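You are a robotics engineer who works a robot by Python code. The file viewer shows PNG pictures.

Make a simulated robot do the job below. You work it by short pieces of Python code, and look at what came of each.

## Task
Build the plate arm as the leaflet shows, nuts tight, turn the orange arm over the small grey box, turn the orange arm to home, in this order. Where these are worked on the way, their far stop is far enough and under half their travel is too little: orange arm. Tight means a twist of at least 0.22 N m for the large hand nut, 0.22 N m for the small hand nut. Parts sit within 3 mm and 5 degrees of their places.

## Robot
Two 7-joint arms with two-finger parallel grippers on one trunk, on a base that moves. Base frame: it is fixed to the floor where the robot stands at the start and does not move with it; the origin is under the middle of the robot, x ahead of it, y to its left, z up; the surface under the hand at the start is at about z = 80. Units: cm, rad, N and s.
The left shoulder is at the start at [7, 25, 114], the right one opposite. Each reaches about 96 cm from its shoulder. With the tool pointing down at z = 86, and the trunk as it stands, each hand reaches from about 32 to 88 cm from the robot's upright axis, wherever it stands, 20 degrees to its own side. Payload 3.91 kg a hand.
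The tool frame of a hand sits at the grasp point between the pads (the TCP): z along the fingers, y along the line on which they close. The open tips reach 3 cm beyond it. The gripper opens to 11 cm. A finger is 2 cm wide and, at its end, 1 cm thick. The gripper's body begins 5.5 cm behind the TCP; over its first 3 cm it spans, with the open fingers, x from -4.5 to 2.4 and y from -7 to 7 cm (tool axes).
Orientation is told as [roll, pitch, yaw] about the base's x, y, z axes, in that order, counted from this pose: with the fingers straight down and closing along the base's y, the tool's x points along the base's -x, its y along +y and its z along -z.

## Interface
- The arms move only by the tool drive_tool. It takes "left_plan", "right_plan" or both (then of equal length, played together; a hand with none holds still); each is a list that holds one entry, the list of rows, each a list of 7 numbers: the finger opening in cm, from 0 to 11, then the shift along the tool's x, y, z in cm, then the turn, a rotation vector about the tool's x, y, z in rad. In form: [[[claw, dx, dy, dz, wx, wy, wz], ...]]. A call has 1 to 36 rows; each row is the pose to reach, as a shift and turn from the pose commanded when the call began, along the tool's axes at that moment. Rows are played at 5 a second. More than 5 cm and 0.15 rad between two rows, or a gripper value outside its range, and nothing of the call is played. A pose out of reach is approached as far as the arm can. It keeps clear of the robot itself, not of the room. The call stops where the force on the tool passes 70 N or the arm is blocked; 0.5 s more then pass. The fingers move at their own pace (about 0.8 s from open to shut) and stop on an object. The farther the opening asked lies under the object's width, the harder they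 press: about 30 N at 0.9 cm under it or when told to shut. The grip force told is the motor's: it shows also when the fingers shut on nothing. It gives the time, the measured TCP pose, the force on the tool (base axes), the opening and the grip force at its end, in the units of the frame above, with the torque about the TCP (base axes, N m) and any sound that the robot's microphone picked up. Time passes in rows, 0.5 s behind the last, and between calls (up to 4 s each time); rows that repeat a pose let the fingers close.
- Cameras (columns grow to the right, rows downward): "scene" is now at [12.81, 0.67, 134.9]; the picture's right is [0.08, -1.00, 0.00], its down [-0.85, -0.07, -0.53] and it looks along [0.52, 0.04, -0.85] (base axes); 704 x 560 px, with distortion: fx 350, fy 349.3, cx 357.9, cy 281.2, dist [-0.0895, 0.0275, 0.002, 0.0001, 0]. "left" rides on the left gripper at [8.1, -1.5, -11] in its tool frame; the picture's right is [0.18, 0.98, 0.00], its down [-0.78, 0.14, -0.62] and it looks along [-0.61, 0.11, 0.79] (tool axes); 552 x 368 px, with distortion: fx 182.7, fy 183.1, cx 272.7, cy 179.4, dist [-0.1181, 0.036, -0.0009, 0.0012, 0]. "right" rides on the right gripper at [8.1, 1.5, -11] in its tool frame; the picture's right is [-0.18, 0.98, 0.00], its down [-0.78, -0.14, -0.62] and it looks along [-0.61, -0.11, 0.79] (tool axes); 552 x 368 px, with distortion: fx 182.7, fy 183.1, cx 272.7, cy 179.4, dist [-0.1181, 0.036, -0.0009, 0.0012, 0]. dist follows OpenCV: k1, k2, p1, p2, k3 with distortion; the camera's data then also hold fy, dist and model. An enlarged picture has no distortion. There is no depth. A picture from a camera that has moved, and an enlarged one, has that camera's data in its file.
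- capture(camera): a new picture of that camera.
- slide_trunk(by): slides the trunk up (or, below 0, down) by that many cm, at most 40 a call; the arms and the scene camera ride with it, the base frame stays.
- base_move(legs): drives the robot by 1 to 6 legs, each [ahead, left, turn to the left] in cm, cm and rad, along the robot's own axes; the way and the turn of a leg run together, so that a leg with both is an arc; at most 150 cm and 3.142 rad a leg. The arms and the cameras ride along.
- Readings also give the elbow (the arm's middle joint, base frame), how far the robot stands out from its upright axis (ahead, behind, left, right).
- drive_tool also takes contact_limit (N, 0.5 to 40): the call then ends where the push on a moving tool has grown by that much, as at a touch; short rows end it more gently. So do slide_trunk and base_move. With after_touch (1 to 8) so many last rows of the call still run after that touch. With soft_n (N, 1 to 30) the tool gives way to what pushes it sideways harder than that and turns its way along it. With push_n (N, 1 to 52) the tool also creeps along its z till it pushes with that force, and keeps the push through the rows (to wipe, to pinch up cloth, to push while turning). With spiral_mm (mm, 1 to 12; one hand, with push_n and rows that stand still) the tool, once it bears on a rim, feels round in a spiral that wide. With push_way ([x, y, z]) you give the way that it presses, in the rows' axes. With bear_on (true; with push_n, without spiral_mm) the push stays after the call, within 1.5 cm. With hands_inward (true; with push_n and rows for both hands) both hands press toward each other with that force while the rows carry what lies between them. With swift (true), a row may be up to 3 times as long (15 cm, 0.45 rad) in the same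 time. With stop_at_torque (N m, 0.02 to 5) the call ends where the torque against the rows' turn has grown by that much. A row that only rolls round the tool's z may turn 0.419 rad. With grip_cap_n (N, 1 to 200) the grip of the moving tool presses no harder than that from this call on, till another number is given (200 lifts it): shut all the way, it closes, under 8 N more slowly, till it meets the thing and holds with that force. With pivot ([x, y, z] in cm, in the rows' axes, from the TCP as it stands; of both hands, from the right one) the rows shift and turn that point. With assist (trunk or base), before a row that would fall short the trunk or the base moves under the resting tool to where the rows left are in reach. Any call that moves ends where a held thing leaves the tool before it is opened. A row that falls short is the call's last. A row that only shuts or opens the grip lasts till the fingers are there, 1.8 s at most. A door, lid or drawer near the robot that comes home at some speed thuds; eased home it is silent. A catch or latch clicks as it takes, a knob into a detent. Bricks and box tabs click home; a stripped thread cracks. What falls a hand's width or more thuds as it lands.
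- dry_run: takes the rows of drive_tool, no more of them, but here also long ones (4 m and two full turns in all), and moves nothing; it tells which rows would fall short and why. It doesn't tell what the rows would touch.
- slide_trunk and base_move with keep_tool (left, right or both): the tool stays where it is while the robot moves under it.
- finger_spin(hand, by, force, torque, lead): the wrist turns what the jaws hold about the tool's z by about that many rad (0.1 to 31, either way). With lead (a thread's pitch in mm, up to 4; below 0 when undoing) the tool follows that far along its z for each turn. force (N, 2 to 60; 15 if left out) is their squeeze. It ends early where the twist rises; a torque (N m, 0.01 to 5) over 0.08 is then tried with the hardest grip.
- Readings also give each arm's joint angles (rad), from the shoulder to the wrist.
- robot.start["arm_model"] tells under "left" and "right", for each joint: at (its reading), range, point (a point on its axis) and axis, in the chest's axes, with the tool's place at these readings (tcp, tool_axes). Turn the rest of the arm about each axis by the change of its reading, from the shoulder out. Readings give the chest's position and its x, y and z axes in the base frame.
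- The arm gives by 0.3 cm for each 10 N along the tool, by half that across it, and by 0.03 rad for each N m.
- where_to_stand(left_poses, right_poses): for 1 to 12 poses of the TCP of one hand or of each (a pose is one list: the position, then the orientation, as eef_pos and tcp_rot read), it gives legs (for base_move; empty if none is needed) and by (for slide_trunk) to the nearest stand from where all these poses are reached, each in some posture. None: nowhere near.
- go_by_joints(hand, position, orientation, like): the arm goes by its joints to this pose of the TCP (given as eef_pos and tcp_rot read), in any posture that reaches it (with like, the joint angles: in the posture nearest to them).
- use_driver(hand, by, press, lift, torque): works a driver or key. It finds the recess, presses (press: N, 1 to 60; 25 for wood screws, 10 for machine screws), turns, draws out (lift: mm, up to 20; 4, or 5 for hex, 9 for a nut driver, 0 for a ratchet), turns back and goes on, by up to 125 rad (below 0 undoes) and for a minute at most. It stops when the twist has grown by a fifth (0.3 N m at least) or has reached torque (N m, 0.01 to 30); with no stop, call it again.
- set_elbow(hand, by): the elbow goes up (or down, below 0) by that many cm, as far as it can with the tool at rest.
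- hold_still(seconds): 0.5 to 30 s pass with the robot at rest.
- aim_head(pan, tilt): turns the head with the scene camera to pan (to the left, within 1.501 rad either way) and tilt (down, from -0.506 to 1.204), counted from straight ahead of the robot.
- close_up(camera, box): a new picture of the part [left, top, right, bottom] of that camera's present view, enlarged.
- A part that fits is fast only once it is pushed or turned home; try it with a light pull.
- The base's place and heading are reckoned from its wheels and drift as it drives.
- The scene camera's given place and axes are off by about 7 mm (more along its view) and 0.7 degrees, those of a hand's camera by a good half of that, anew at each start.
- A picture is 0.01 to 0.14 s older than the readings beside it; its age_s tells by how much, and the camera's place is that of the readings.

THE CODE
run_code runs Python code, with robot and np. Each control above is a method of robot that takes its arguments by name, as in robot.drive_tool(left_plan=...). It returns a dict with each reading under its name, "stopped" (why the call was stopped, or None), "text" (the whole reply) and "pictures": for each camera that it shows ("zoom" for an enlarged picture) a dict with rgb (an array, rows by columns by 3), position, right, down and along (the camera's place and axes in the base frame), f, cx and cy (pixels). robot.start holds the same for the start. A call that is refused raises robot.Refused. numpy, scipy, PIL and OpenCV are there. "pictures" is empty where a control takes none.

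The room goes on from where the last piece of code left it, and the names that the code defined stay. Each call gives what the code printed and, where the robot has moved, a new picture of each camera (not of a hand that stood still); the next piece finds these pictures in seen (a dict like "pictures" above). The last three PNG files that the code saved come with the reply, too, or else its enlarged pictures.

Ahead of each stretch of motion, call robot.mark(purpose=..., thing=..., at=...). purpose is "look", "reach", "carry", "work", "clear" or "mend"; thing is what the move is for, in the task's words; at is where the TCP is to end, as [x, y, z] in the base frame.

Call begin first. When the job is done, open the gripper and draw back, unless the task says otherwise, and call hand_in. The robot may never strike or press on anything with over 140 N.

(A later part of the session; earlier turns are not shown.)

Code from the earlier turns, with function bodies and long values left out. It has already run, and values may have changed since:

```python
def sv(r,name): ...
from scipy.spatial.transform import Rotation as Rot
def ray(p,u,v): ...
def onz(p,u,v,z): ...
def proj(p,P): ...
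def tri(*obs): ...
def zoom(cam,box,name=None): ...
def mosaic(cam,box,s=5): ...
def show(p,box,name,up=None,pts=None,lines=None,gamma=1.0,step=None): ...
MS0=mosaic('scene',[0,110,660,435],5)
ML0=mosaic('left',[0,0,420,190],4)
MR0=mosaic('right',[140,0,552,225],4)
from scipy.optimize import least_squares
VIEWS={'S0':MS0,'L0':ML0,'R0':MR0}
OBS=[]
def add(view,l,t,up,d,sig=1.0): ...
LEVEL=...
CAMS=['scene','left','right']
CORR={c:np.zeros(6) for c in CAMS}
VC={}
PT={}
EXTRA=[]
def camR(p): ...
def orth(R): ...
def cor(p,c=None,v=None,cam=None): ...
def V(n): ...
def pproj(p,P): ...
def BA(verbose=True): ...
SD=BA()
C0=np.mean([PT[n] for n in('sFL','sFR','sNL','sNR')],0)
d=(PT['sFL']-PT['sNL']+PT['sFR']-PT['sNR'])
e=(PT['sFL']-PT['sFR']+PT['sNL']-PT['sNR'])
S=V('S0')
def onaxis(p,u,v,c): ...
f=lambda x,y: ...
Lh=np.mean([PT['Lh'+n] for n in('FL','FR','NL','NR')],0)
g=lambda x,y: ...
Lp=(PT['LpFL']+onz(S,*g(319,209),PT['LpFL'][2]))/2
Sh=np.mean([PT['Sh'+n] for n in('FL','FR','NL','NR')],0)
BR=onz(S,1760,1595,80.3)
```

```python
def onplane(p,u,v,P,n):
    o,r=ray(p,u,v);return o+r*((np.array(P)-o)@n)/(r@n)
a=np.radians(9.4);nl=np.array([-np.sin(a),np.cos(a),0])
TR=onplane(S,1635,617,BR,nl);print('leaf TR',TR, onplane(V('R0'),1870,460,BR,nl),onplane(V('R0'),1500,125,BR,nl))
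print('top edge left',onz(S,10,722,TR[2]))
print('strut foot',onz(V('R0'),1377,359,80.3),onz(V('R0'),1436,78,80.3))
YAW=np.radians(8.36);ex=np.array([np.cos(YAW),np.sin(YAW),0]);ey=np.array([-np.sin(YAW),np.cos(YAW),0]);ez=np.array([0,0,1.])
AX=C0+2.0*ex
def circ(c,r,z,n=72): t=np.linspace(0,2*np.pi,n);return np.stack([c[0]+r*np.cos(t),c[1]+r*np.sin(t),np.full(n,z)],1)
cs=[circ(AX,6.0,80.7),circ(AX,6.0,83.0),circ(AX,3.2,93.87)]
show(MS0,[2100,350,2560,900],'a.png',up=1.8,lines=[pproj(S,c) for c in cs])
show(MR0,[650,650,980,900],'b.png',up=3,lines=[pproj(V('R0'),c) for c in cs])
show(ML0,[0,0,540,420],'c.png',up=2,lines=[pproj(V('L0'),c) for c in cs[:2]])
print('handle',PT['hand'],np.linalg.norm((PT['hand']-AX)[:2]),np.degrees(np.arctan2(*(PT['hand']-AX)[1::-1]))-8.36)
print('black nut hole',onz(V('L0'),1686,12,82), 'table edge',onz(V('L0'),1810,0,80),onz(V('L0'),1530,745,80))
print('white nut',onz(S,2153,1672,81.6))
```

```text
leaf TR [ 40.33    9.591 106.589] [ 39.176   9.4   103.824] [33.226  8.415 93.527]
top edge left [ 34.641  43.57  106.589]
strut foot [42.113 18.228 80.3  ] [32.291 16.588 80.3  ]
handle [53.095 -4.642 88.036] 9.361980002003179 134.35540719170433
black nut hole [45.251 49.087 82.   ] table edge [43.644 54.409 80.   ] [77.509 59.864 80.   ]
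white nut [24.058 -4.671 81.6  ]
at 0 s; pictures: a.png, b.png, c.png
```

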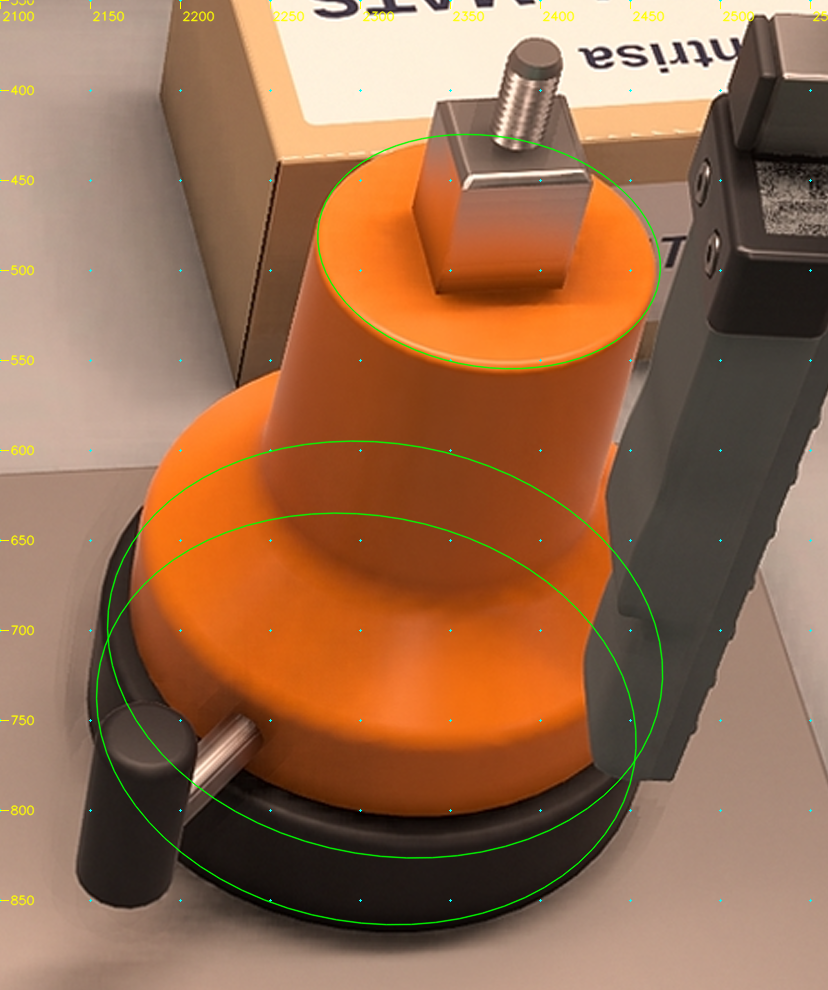

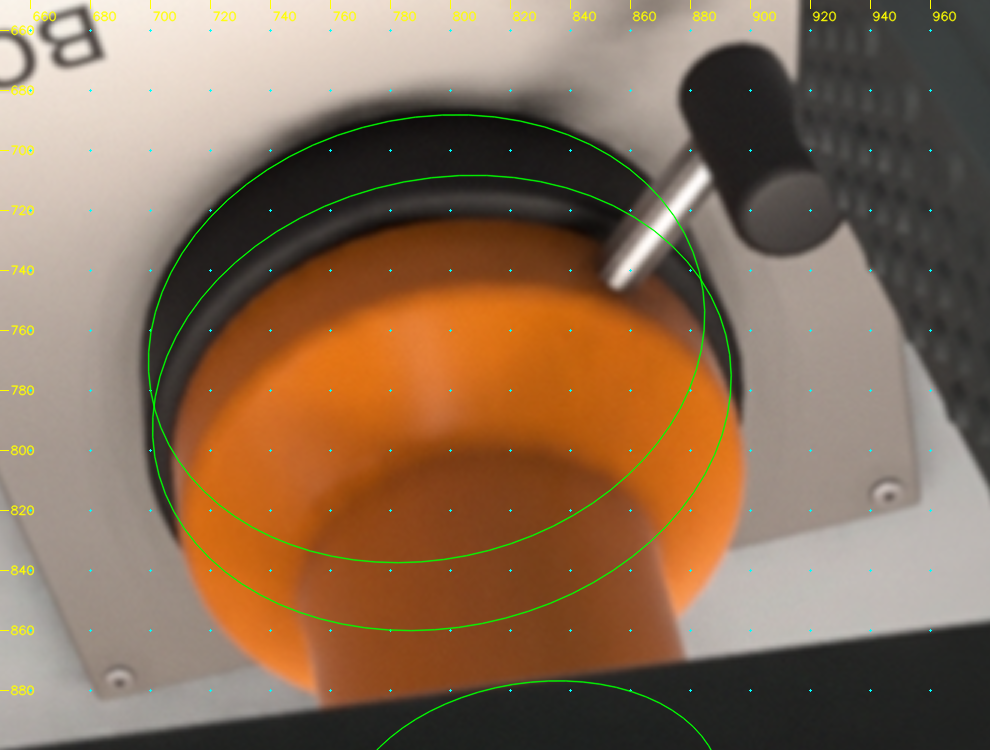

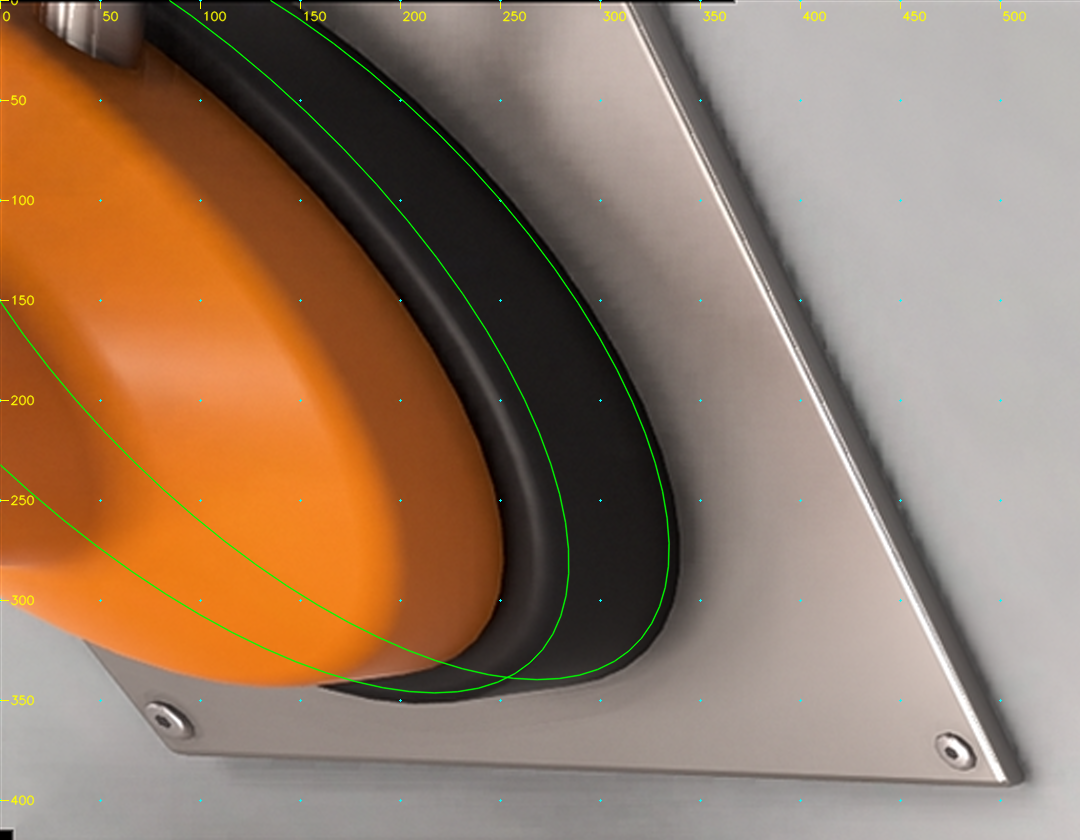

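```python
R_DOWN=np.diag([-1.,1.,-1.])
def Rtool(rpy): return Rot.from_euler('xyz',rpy).as_matrix()@R_DOWN
def Ryaw(y): return Rtool([0,0,y])
def rpy_of(R): return Rot.from_matrix(R@R_DOWN.T).as_euler('xyz')
AM=robot.start['arm_model']
def FK(h,q,chest,cR=np.eye(3)):
    m=AM[h];R=np.eye(3);t=np.zeros(3);pts=[];axs=[]
    for i in range(7):
        a=np.array(m['axis'][i]);a=a/np.linalg.norm(a);p=np.array(m['point'][i])
        pts.append(R@p+t);axs.append(R@a)
        Ri=Rot.from_rotvec(a*(q[i]-m['at'][i])).as_matrix()
        t=t+R@(p-Ri@p);R=R@Ri
    tcp=R@np.array(m['tcp'])+t;Rt=R@np.array(m['tool_axes']).T
    return np.array(pts)@cR.T+chest,cR@tcp+chest,cR@Rt,np.array(axs)@cR.T
LAST=dict(robot.start)
def state(h): return np.array(LAST[h+'_eef_pos'],float),Rtool(LAST[h+'_tcp_rot'])
CMD={h:state(h) for h in('left','right')}
def rel(h,p,R,claw):
    p0,R0_=CMD[h]
    return [float(claw)]+[float(x) for x in R0_.T@(np.array(p)-p0)]+[float(x) for x in Rot.from_matrix(R0_.T@R).as_rotvec()]
print(FK('left',LAST['left_joint angles'],np.array(LAST['chest position']),np.array(LAST['chest axes']).T)[:2])
nleaf=np.cross(TR-BR,nl);nleaf/=np.linalg.norm(nleaf)
print('leaflet left edge',onplane(S,25,1330,BR,nleaf),onplane(S,200,1560,BR,nleaf))
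for nm,p,y in [('bnut',[45.3,49.1,82.5],-1.3),('short',[70.8,21,82.5],-1.53),('blackf',[76.9,50,82.5],-1.4),('plate',[66.7,50.1,82.5],0.15),('col',[60.5,-10.3,99.5],-0.8)]:
    r=robot.dry_run(left_plan=[[rel('left',p,Ryaw(y),6)]]);print(nm,r['text'])
for nm,p,y in [('long',[44,-32.2,82.5],0.24),('wnut',[24.1,-4.7,82.5],0.8),('blue',[32.5,-22,82.5],1.7)]:
    r=robot.dry_run(right_plan=[[rel('right',p,Ryaw(y),6)]]);print(nm,r['text'])
print(r.keys())
```

```text
(array([[  6.98 ,  17.46 , 113.986],
       [  6.98 ,  25.02 , 113.982],
       [ 14.923,  34.006, 113.499],
       [ 34.822,  53.796, 113.225],
       [ 44.317,  48.398, 118.218],
       [ 61.697,  33.743, 129.   ],
       [ 61.715,  33.754, 123.5  ]]), array([ 61.75 ,  33.764, 110.   ]))
leaflet left edge [25.778 50.424 93.013] [21.902 49.536 86.004]
bnut every row is in reach
short every row is in reach
blackf every row is in reach
plate every row is in reach
col every row is in reach
long every row is in reach
wnut right hand would fall short: row 1 (row 1: the arm would meet the robot's body; short by 1.3 cm and 0.035 rad; the last pose is in reach with the trunk moved by 5.0 cm; with assist the robot looks for a place from which the rows are in reach)
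blue every row is in reach
dict_keys(['stopped', 'text', 'every row is in reach', 'pictures'])
at 0 s; pictures: scene
```

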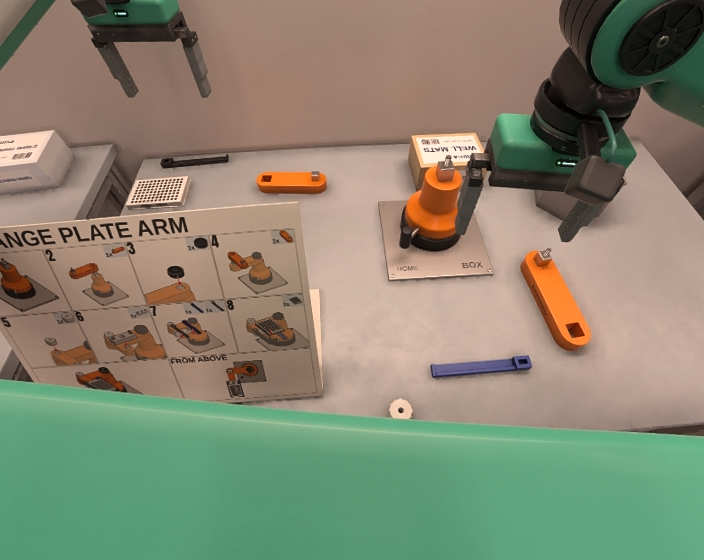

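```python
from scipy.interpolate import PchipInterpolator, CubicSpline
KEYS=('time','left_eef_pos','left_tcp_rot','left_wrist_force','left_wrist_torque','left_width','left_gripper_force','left_joint angles','left_elbow','right_eef_pos','right_tcp_rot','right_wrist_force','right_wrist_torque','right_width','right_gripper_force','right_joint angles','right_elbow','chest position','chest axes')
CLAW={'left':11.,'right':11.}
def upd(r,h=None,full=False):
    for k in r:
        if k not in('pictures','text'): LAST[k]=r[k]
    for hh in CMD: CMD[hh]=state(hh)
    if full or h is None: print(r['text'])
    else:
        print('t',r.get('time'),'stopped:',r['stopped'],'|',h,r[h+'_eef_pos'],r[h+'_tcp_rot'],'F',r[h+'_wrist_force'],'T',r[h+'_wrist_torque'],'w',r[h+'_width'],'g',r[h+'_gripper_force'])
        print('   q',r[h+'_joint angles'],'elbow',r[h+'_elbow'],'chest',r['chest position'])
        ex_=[l for l in r['text'].split('\n') if l.split(':')[0] not in robot.start]
        if ex_: print('   ',' / '.join(ex_))
    return r
def path(h,wps,v=3.6,w=0.125,ease=True,nmin=2):
    """wps: list of (pos,yaw,claw); smooth path from the present pose; returns poses"""
    p0,R0_=state(h);r0=rpy_of(R0_)
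    P=[np.r_[p0,r0,CLAW[h]]]
    for p,y,c in wps:
        rp=np.array([0,0,y]) if np.isscalar(y) else np.array(y,float)
        if len(P)==1: P[0][5]+=2*np.pi*np.round((rp[2]-P[0][5])/(2*np.pi)) if abs(rp[2]-P[0][5])>4.6 else 0
        P.append(np.r_[p,rp,c])
    P=np.array(P,float)
    cost=lambda A:np.maximum(np.linalg.norm(np.diff(A[:,:3],axis=0),axis=1)/v,np.linalg.norm(np.diff(A[:,3:6],axis=0),axis=1)/w)+1e-6
    s=np.r_[0,np.cumsum(cost(P))]
    D=PchipInterpolator(s,P)(np.linspace(0,s[-1],400)) if len(P)>2 else np.linspace(P[0],P[1],400)
    s2=np.r_[0,np.cumsum(cost(D))];T=s2[-1]
    n=max(nmin,int(np.ceil(T+(2 if ease else 0))))
    sp=np.ones(n)
    if ease and n>=4: sp[0]=.45;sp[1]=.85;sp[-1]=.3;sp[-2]=min(sp[-2],.7)
    ss=np.cumsum(sp)/sp.sum()*T
    Q=np.stack([np.interp(ss,s2,D[:,k]) for k in range(7)],1)
    return [(q[:3],Rtool(q[3:6]),float(np.clip(q[6],0,11))) for q in Q]
def rows(h,poses): return [[rel(h,p,R,c) for p,R,c in poses]]
def go(h,wps,v=3.6,w=0.125,ease=True,nmin=2,hold=0,dry=False,**kw):
    ps=path(h,wps,v,w,ease,nmin);ps+= [ps[-1]]*hold
    if dry: print(len(ps),robot.dry_run(**{h+'_plan':rows(h,ps)})['text']);return ps
    r=robot.drive_tool(**{h+'_plan':rows(h,ps)},**kw);CLAW[h]=ps[-1][2];return upd(r,h)
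def mark(pu,th,at): robot.mark(purpose=pu,thing=th,at=[round(float(x),1) for x in at])
aL=np.radians(13.7);dL=np.array([np.cos(aL),np.sin(aL),0])
G=Lh+2.0*dL;G[2]=83.4
mark('reach','long orange arm link',G)
r=go('right',[(G+[0,1.5,14],aL*0.9,9),(G+[0,0,7],aL,8.5)])
```

```text
t 3.3 stopped: None | right [40.33, -33.03, 90.26] [0.005, -0.006, 0.237] F [0.1, -1.4, -0.2] T [-0.01, -0.01, -0.01] w 8.51 g 0.1
   q [1.239, 1.318, -1.367, 2.328, 1.426, -1.534, 0.766] elbow [18.34, -63.16, 110.78] chest [0.37, -0.15, 114.33]
    right joints allow a turn about the tool's z of: [2.094, -3.665]
at 3 s; pictures: scene, right
```

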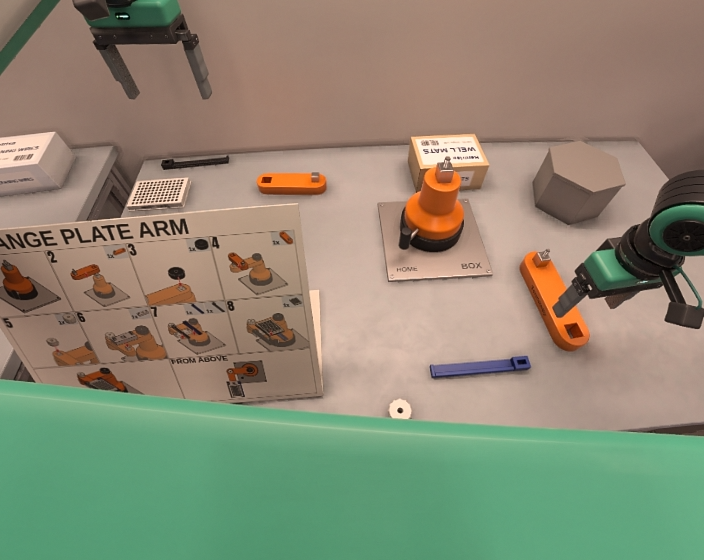

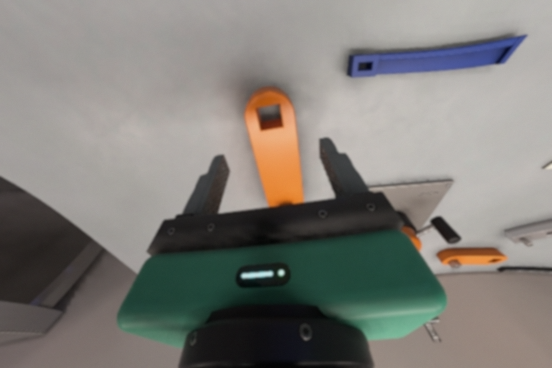

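```python
STATE={}
def snap(name,cam,box,s=4):
    m=mosaic(cam,box,s);VIEWS[name]=m;STATE[name]={k:LAST[k] for k in KEYS};return m
def pred(name,names=None):
    p=V(name);names=names or list(PT);uv=pproj(p,np.array([PT[n] for n in names]));return dict(zip(names,uv))
m=snap('R1','right',[190,20,552,350],4);print(m['rgb'].shape,m['position'])
m2=snap('S1','scene',[370,130,640,400],5);print(m2['position'],m2['right'],m2['down'],m2['along']);print(MS0['position'],MS0['right'],MS0['down'],MS0['along'])
show(m,[0,0,m['rgb'].shape[1],m['rgb'].shape[0]],'a.png',up=0.7,pts=list(pred('R1').values()))
show(m2,[0,0,m2['rgb'].shape[1],m2['rgb'].shape[0]],'b.png',up=0.8,pts=list(pred('S1').values()))
```

```text
(1566, 1690, 3) [ 32.28 -33.68 101.46]
[ 12.74   0.58 135.23] [ 0.083 -0.997 -0.001] [-0.848 -0.071 -0.526] [ 0.524  0.044 -0.851]
[ 12.81   0.67 134.9 ] [ 0.083 -0.997  0.   ] [-0.848 -0.071 -0.525] [ 0.523  0.044 -0.851]
at 3 s; pictures: a.png, b.png
```

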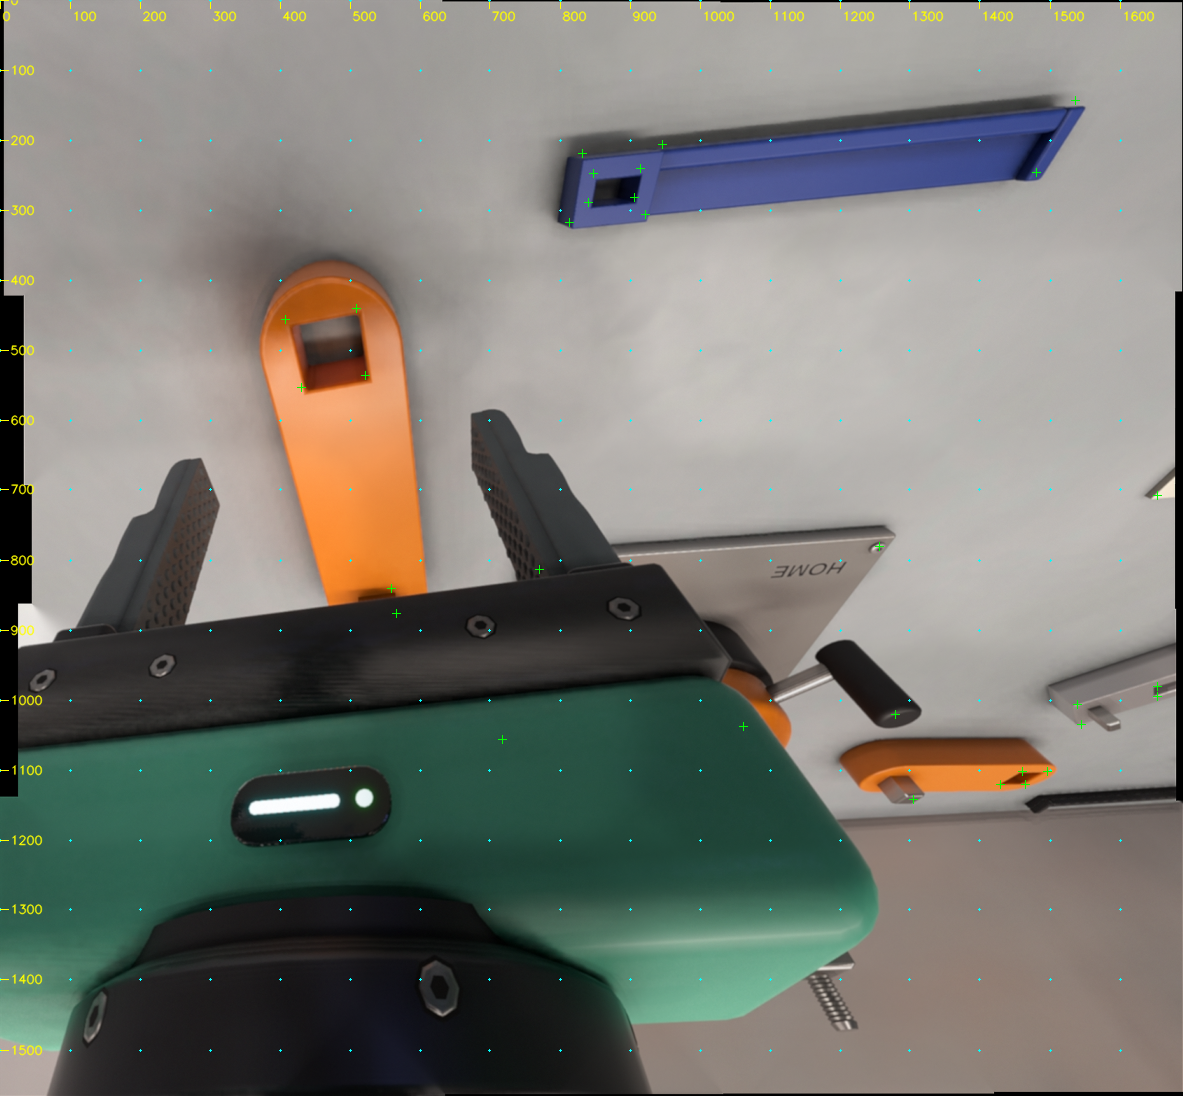

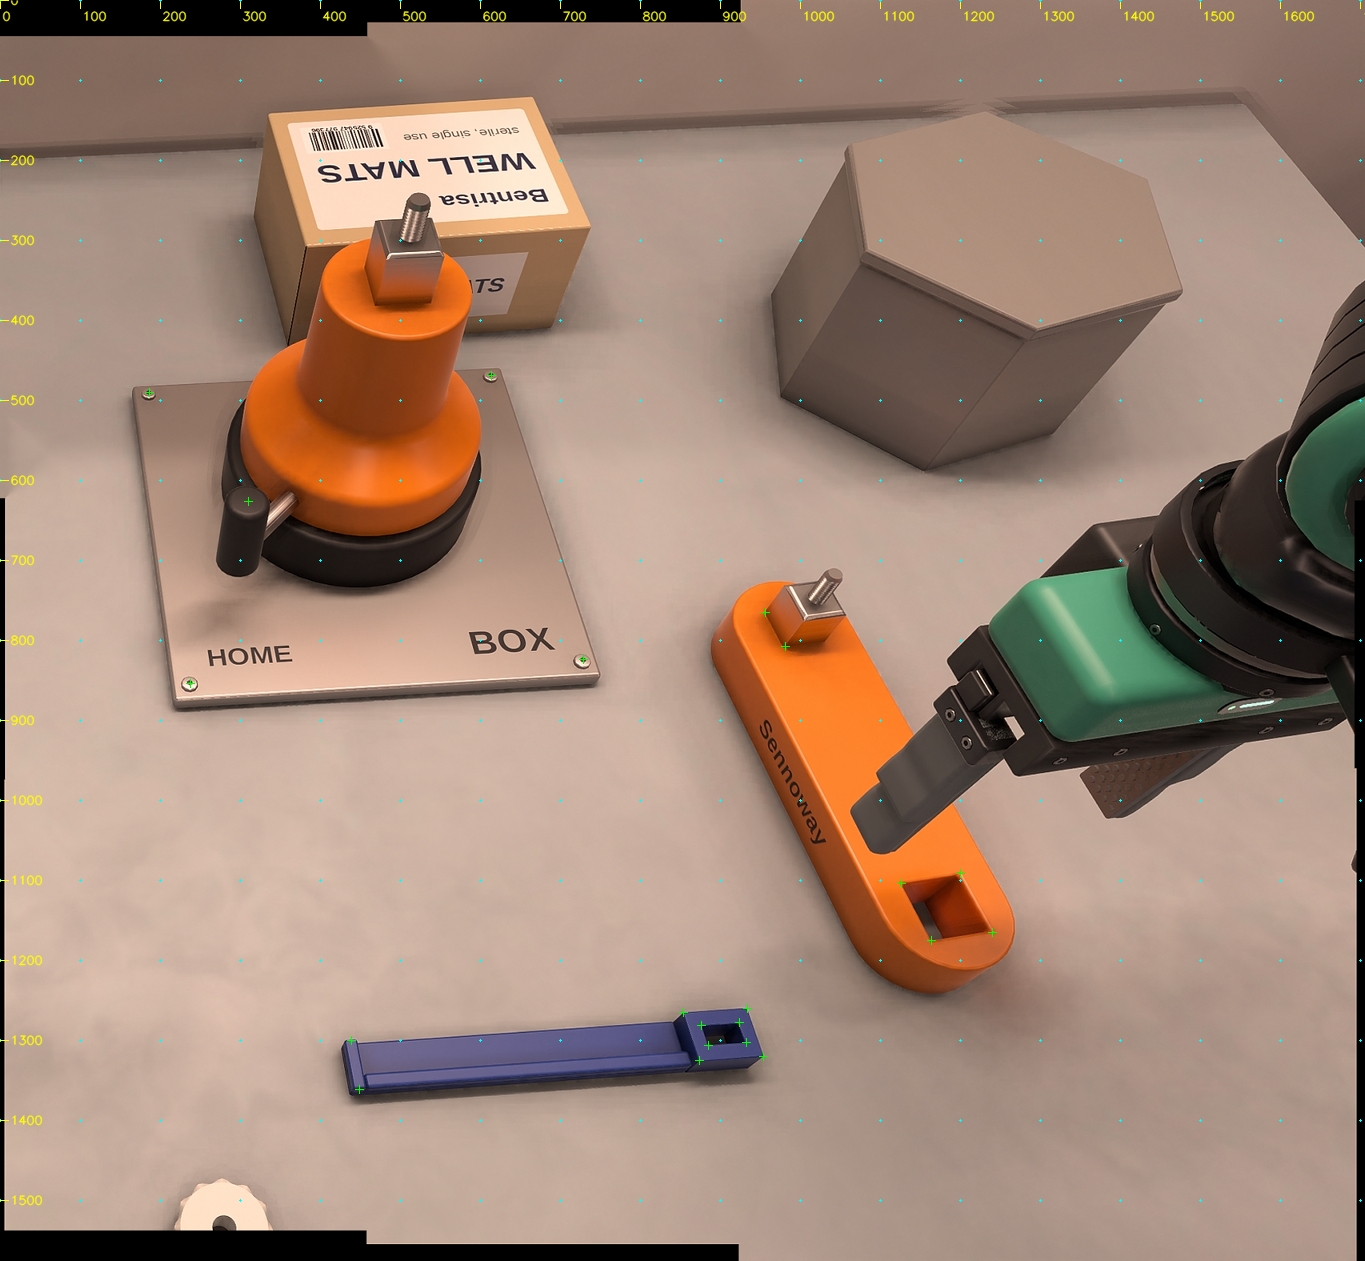

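```python
m=VIEWS['R1']
show(m,[240,360,780,760],'a.png',up=2.2)
show(m,[780,130,1580,350],'b.png',up=1.7,gamma=0.7)
show(m,[1140,730,1690,1500],'c.png',up=1.5)
```

```text
at 3 s; pictures: a.png, b.png, c.png
```

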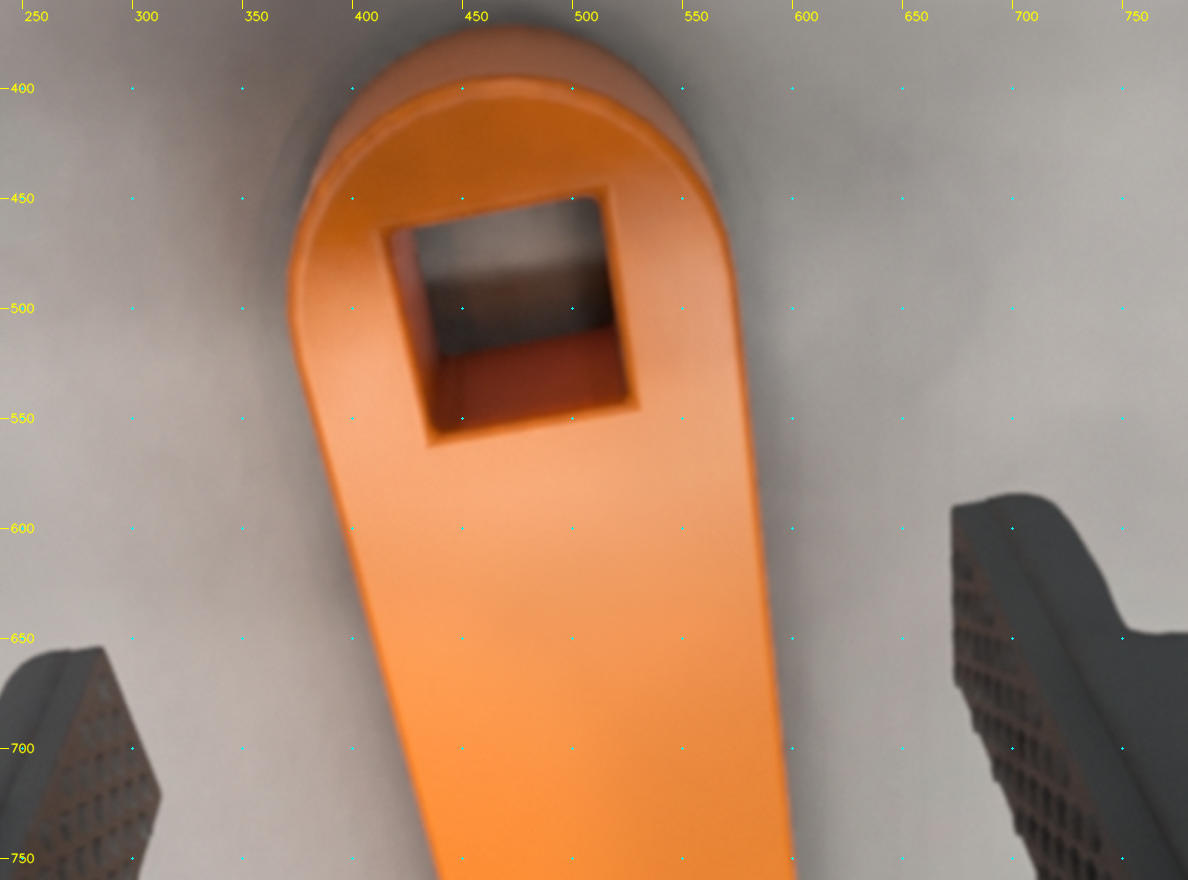

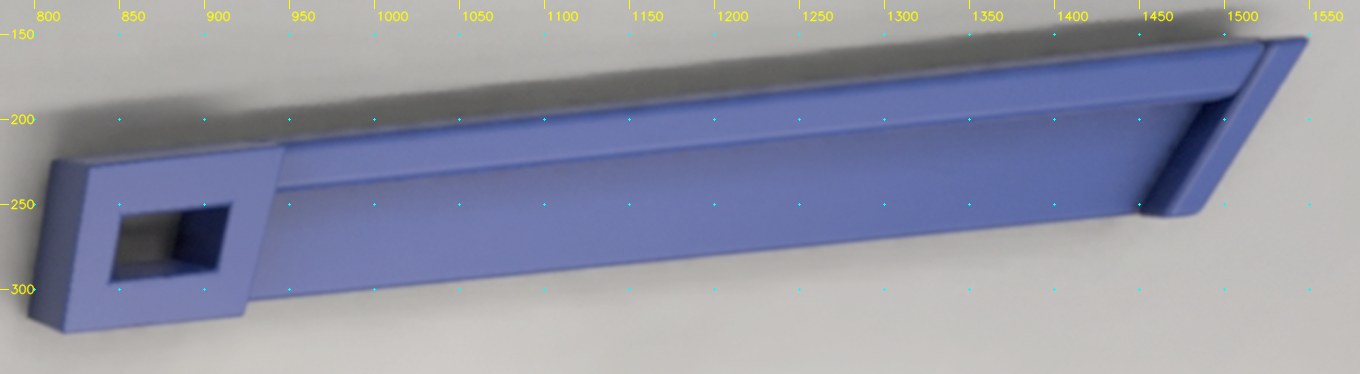

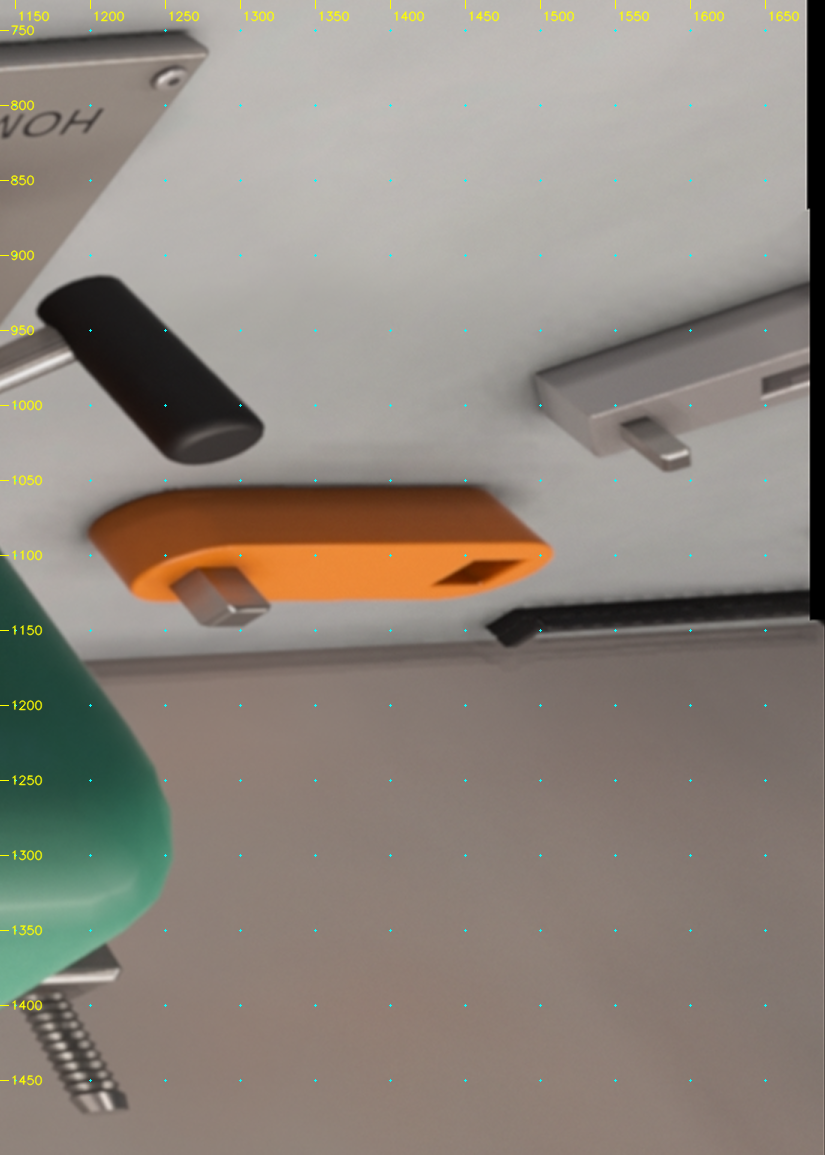

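```python
STATE['R0']=STATE['L0']=STATE['S0']={k:robot.start[k] for k in KEYS}
def toolpose(v,h): s=STATE[v];return np.array(s[h+'_eef_pos']),Rtool(s[h+'_tcp_rot'])
for v,h in(('R0','right'),('R1','right'),('L0','left')):
    p,R=toolpose(v,h);c=VIEWS[v];print(v,R.T@(c['position']-p),(R.T@camR(c)).T.ravel())
add('R1',240,360,2.2,dict(LhNR=(378,231),LhNL=(607,184),LhFL=(641,410),LhFR=(428,447)),1.0)
add('R1',780,130,1.7,dict(BNR=(88,167),BNL=(284,146),BFL=(244,316),BFR=(66,333),BhNR=(120,214),BhNL=(233,202),BhFL=(217,271),BhFR=(108,284)),1.0)
add('R1',1140,730,1.5,dict(sNL=(172,80),hand=(217,442),ShNR=(471,561),ShNL=(528,561),ShFL=(483,585),ShFR=(431,586),Pc2=(590,416),Pc3=(599,456),Sp=(237,616),stud=(103,1108),Ph2=(761,381)),1.0)
add('S0',2250,350,4,dict(stud=(594,115)))
SD=BA()
print(PT['stud'],SD['stud'],AX)
def tool_ray(v,h,u,w,c=None):
    p,R=toolpose(v,h);o,r=ray(cor(VIEWS[v],c),u,w);return R.T@(o-p),R.T@r
for v,uv,y in [('R1',(240+953/2.2,360+507/2.2),4.255),('R1',(240+953/2.2,360+682/2.2),4.255),('R1',(240+103/2.2,360+647/2.2),-4.255),('R1',(240+161/2.2,360+795/2.2),-4.255),('R0',(560+896/2.5,520+238/2.5),5.5),('R0',(200+576/2.6,400+770/2.6),-5.5),('R0',(200+652/2.6,400+945/2.6),-5.5)]:
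    o,r=tool_ray(v,'right',*uv);print(v,o+r*(3-o[2])/r[2])
```

```text
R0 [  8.086   1.362 -11.039] [-0.177  0.984 -0.001 -0.775 -0.14  -0.616 -0.607 -0.108  0.787]
R1 [  7.91    1.314 -11.241] [-0.178  0.984  0.003 -0.775 -0.138 -0.617 -0.607 -0.112  0.787]
L0 [  8.151  -1.64  -11.282] [ 0.178  0.984 -0.002 -0.776  0.139 -0.615 -0.605  0.111  0.788]
scene [ 0.022 -0.047  0.173] [ 0.246 -0.036  0.218] sd [0.204 0.194 0.283] [0.149 0.145 0.148]
left [-0.013  0.032  0.368] [-0.071 -0.091 -0.266] sd [0.175 0.19  0.254] [0.193 0.134 0.141]
right [ 0.075 -0.099 -0.604] [-0.164  0.648  0.057] sd [0.169 0.176 0.273] [0.127 0.139 0.132]
L0 rms 0.39 worst ShNL [-1.426  0.808] [-0.     0.001  0.006] [-0.01  -0.013 -0.033]
R0 rms 0.63 worst LhNR [-2.579  0.623] [ 0.008  0.009 -0.   ] [-0.052  0.009 -0.   ]
R1 rms 0.81 worst Ph2 [-0.1   -2.265] [-0.006 -0.012 -0.007] [0.029 0.045 0.008]
S0 rms 0.41 worst Sp [0.596 1.256] [ 0.    -0.     0.001] [ 0.011 -0.002  0.01 ]
[ 60.543 -10.136  98.365] [0.19  0.158 0.243] [ 60.544 -10.313  80.819]
R1 [0.704 4.385 3.   ]
R1 [-1.338  4.355  3.   ]
R1 [ 0.659 -4.397  3.   ]
R1 [-1.27 -4.4   3.  ]
R0 [0.978 5.696 3.   ]
R0 [ 0.956 -5.421  3.   ]
R0 [-0.97  -5.441  3.   ]
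at 3 s; pictures: none, as the robot has not moved
```

```python
MOUNT={'right':np.array([8.1,1.5,-11.]),'left':np.array([8.1,-1.5,-11.])}
def mountR(h):
    m=MOUNT[h];a=np.array([-m[0],-m[1],10.5]);a/=np.linalg.norm(a);r=np.cross([0,0,-1.],a);r/=np.linalg.norm(r);return np.stack([r,np.cross(a,r),a],1)
print(mountR('right').T.ravel(),mountR('left').T.ravel())
def hpose(p,h):
    R=orth(camR(p))@mountR(h).T;return np.array(p['position'],float)-R@MOUNT[h],R
def toolcam(v,c=None):
    p=VIEWS[v];h=p['cam'];Rm=mountR(h);q=dict(p);q.update(position=MOUNT[h],right=Rm[:,0],down=Rm[:,1],along=Rm[:,2]);return cor(q,c)
TOBS=[('R1',240+953/2.2,360+507/2.2,1,4.255),('R1',240+953/2.2,360+682/2.2,-1,4.255),('R1',240+103/2.2,360+647/2.2,1,-4.255),('R1',240+161/2.2,360+795/2.2,-1,-4.255),('R0',560+896/2.5,520+238/2.5,1,5.495),('R0',200+576/2.6,400+770/2.6,1,-5.495),('R0',200+652/2.6,400+945/2.6,-1,-5.495),
 ('L0',730+462/2.4,150+1081/2.4,1,-5.515),('L0',1180+748/2.8,460+638/2.8,1,5.515),('L0',1180+657/2.8,460+832/2.8,-1,5.515)]
PAD=np.array([0.97,2.95,0.])
def BA(verbose=True):
    global PAD
    names=sorted({o[1] for o in OBS}); vs=sorted({o[0] for o in OBS})
    for n in names:
        if n not in PT:
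            ob=[(cor(VIEWS[o[0]]),o[2],o[3]) for o in OBS if o[1]==n]
            PT[n]=tri(*ob)[0] if len(ob)>1 else onz(*ob[0],82)
    ni={n:i for i,n in enumerate(names)};nv=6*len(vs)
    x0=np.concatenate([CORR[c] for c in CAMS]+[VC.get(v,np.zeros(6)) for v in vs]+[PT[n] for n in names]+[PAD])
    byv={v:[o for o in OBS if o[0]==v] for v in vs}
    idx={v:[ni[o[1]] for o in byv[v]] for v in vs};uv={v:np.array([o[2:4] for o in byv[v]]) for v in vs};sg={v:np.array([o[4] for o in byv[v]])[:,None] for v in vs}
    def tres(C,pad):
        tc={v:toolcam(v,C[CAMS.index(VIEWS[v]['cam'])]) for v in {t[0] for t in TOBS}}
        return np.array([pproj(tc[v],[sx*pad[0],y+np.sign(y)*pad[2],pad[1]])[0]-[u,w] for v,u,w,sx,y in TOBS])
    def res(x):
        C=x[:18].reshape(3,6);W=x[18:18+nv].reshape(-1,6);P=x[18+nv:-3].reshape(-1,3);r=[]
        for k,v in enumerate(vs):
            p=cor(VIEWS[v],C[CAMS.index(VIEWS[v]['cam'])],W[k])
            r.append(((pproj(p,P[idx[v]])-uv[v])/sg[v]).ravel())
        r.append(C[0]/[.4,.4,.6,.007,.007,.007]);r.append((C[1:]/[.25,.25,.35,.004,.004,.004]).ravel())
        r.append((W/[.03,.03,.03,.001,.001,.001]).ravel())
        r.append(tres(C,x[-3:]).ravel()/1.5);r.append((x[-3:]-[1,2.97,0])/[.1,.08,.05])
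        for g in LEVEL:
            z=P[[ni[n] for n in g if n in ni],2]
            if len(z): r.append((z-z.mean())/0.02)
        D={n:P[ni[n]] for n in names}
        for e in EXTRA: r.append(np.atleast_1d(e(D)))
        return np.concatenate(r)
    s=least_squares(res,x0,loss='soft_l1',f_scale=2,x_scale='jac',max_nfev=25);x=s.x
    for i,c in enumerate(CAMS): CORR[c]=x[6*i:6*i+6]
    for k,v in enumerate(vs): VC[v]=x[18+6*k:24+6*k]
    P=x[18+nv:-3].reshape(-1,3);PAD=x[-3:]
    for n in names: PT[n]=P[ni[n]]
    cov=np.linalg.pinv(s.jac.T@s.jac);sd=np.sqrt(np.diag(cov))
    if verbose:
        for i,c in enumerate(CAMS): print(c,CORR[c][:3],np.degrees(CORR[c][3:]),'sd',sd[6*i:6*i+3],np.degrees(sd[6*i+3:6*i+6]))
        print('pad',PAD,'max res',np.abs(tres(x[:18].reshape(3,6),PAD)).max())
        for v in vs:
            e=pproj(V(v),P[idx[v]])-uv[v];w=np.argmax(np.abs(e).max(1))
            print(v,'rms %.2f'%np.sqrt((e**2).mean()),'worst',byv[v][w][1],e[w],VC[v][:3],np.degrees(VC[v][3:]))
    return {n:sd[18+nv+3*ni[n]:][:3] for n in names}
SD=BA()
def mean(*ns): return np.mean([PT[n] for n in ns],0)
def m4(pre): return mean(*[pre+s for s in('FL','FR','NL','NR')])
print('stud',PT['stud'],SD['stud'],'Lh',m4('Lh'),SD['LhFL'],'plate c',m4('s'),'wells',m4('w'))
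for v,h in(('R0','right'),('R1','right'),('L0','left')):
    p,R=hpose(VIEWS[v],h);print(v,p,rpy_of(R),STATE[v][h+'_eef_pos'],STATE[v][h+'_tcp_rot'])
```

```text
[-0.182  0.983  0.    -0.774 -0.143 -0.617 -0.607 -0.112  0.787] [ 0.182  0.983  0.    -0.774  0.143 -0.617 -0.607  0.112  0.787]
scene [ 0.284 -0.037  0.124] [ 0.289 -0.173  0.173] sd [0.105 0.129 0.148] [0.129 0.099 0.086]
left [-0.03   0.126  0.321] [-0.087 -0.029 -0.28 ] sd [0.036 0.071 0.132] [0.176 0.099 0.083]
right [-0.159 -0.056 -0.515] [-0.207  0.785  0.01 ] sd [0.031 0.058 0.146] [0.107 0.087 0.071]
pad [0.952 2.977 0.032] max res 3.458570207774642
L0 rms 0.40 worst ShNL [-1.528  0.841] [-0.011 -0.005  0.009] [ 0.005 -0.008 -0.051]
R0 rms 0.64 worst LhNR [-2.731  0.74 ] [ 0.016  0.017 -0.011] [-0.043  0.029  0.02 ]
R1 rms 0.82 worst Ph2 [-0.099 -2.366] [-0.002 -0.015 -0.002] [ 0.028  0.011 -0.001]
S0 rms 0.41 worst Sp [0.517 1.285] [ 0.002 -0.     0.   ] [ 0.006 -0.003  0.003]
stud [ 60.652 -10.264  98.348] [0.09  0.046 0.138] Lh [ 38.736 -33.447  82.793] [0.087 0.043 0.152] plate c [ 58.683 -10.561  80.956] wells [66.685 50.323 81.423]
R0 [ 39.783 -14.901 107.56 ] [-0.001  0.004  0.003] [39.77, -14.82, 107.53] [-0.002, 0.003, -0.002]
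R1 [ 40.551 -33.166  90.497] [ 0.002 -0.005  0.241] [40.33, -33.03, 90.26] [0.005, -0.006, 0.237]
L0 [ 62.184  33.797 109.91 ] [ 0.001  0.004 -0.004] [62.26, 33.96, 109.65] [0.0, 0.001, 0.0]
at 3 s; pictures: none, as the robot has not moved
```

```python
MOUNT={'right':np.array([8.1,1.465,-11.]),'left':np.array([8.1,-1.465,-11.])}
def mountR(h):
    m=MOUNT[h];a=np.array([-m[0],-m[1],10.52]);a/=np.linalg.norm(a);r=np.cross([0,0,-1.],a);r/=np.linalg.norm(r);return np.stack([r,np.cross(a,r),a],1)
SD=BA(False)
def state(h):
    return hpose(robot.capture(camera=h)['pictures'][h],h)
def upd(r,h=None,full=False):
    for k in r:
        if k not in('pictures','text'): LAST[k]=r[k]
    for hh in CMD: CMD[hh]=state(hh)
    if full or h is None: print(r['text'])
    else:
        print('t',r.get('time'),'stopped:',r['stopped'],'|',h,CMD[h][0],rpy_of(CMD[h][1]),'F',r[h+'_wrist_force'],'T',r[h+'_wrist_torque'],'w',r[h+'_width'],'g',r[h+'_gripper_force'])
        print('   q',r[h+'_joint angles'],'elbow',r[h+'_elbow'],'chest',r['chest position'],'read',r[h+'_eef_pos'])
        ex_=[l for l in r['text'].split('\n') if l.split(':')[0] not in robot.start]
        if ex_: print('   ',' / '.join(ex_))
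    return r
for hh in CMD: CMD[hh]=state(hh)
print(CMD['right'][0],CMD['left'][0])
S=V('S0');Lh=m4('Lh');Lp=(PT['LpFL']+onz(S,*g(319,209),PT['LpFL'][2]))/2
aL=np.arctan2(*(Lp-Lh)[1::-1]);dL=np.array([np.cos(aL),np.sin(aL),0]);print(Lh,Lp,np.degrees(aL))
R1=V('R1');nL=np.cross(ez,dL)
for q in[(298,360),(438,875),(740,320),(797,875)]: print('side',(onz(R1,240+q[0]/2.2,360+q[1]/2.2,Lh[2]-0.1)-Lh)@np.stack([dL,nL],1))
G=Lh+2.0*dL;G[2]=83.45
r=go('right',[(G,aL,7.2)],v=2.5)
r=robot.drive_tool(right_plan=[[[0,0,0,0,0,0,0]]]);CLAW['right']=0;upd(r,'right')
```

```text
[ 40.559 -33.165  90.508] [ 62.268  33.899 109.804]
[ 38.735 -33.448  82.806] [ 52.297 -30.111  82.805] 13.822371716247101
side [ 0.023 -2.661]
side [ 8.162 -2.696]
side [0.497 2.668]
side [9.179 2.698]
t 4.6 stopped: None | right [ 40.491 -33.03   83.554] [-0.001  0.007  0.243] F [0.1, 0.6, 0.6] T [0.02, -0.01, -0.01] w 7.28 g 0.1
   q [1.234, 1.286, -1.545, 2.281, 1.304, -1.412, 0.77] elbow [19.61, -62.92, 108.98] chest [0.43, 0.05, 113.33] read [40.54, -32.99, 83.32]
    right joints allow a turn about the tool's z of: [2.269, -3.665]
t 5.6 stopped: None | right [ 40.479 -33.039  83.563] [-0.     0.007  0.243] F [1.2, 1.9, 1.8] T [-0.13, 0.23, -0.01] w 5.35 g 29.2
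   q [1.232, 1.288, -1.543, 2.281, 1.304, -1.412, 0.768] elbow [19.17, -63.03, 109.07] chest [0.42, 0.07, 113.33] read [40.53, -32.99, 83.34]
    left_mean force: [0.28, -0.01, 0.15] / right_mean force: [0.19, 0.38, 1.68] / right joints allow a turn about the tool's z of: [2.269, -3.665]
at 6 s; pictures: scene, right
```

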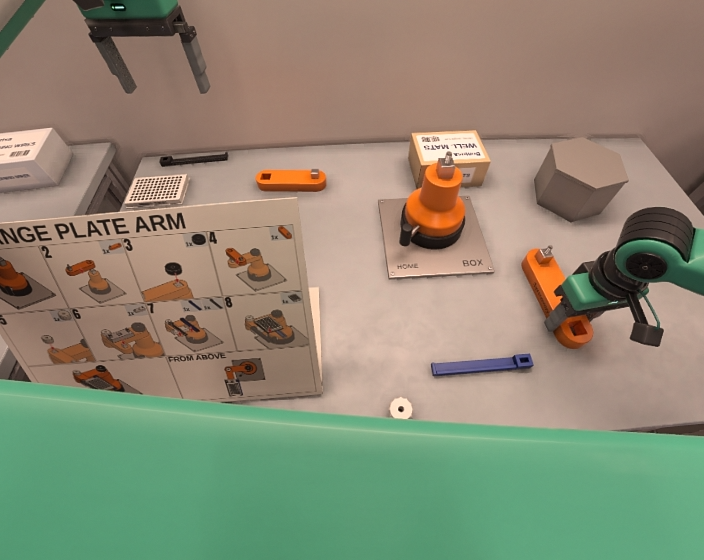

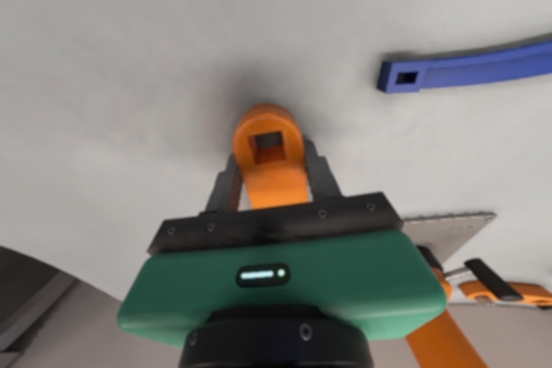

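```python
m=snap('R2','right',[215,50,440,215],5);print(m['rgb'].shape)
pr=pred('R2')
show(m,[60,250,620,820],'a.png',up=1.8,pts=list(pr.values()))
show(m,[800,0,1250,300],'b.png',up=2.2,pts=list(pr.values()),gamma=0.7)
```

```text
(1014, 1432, 3)
at 6 s; pictures: a.png, b.png
```

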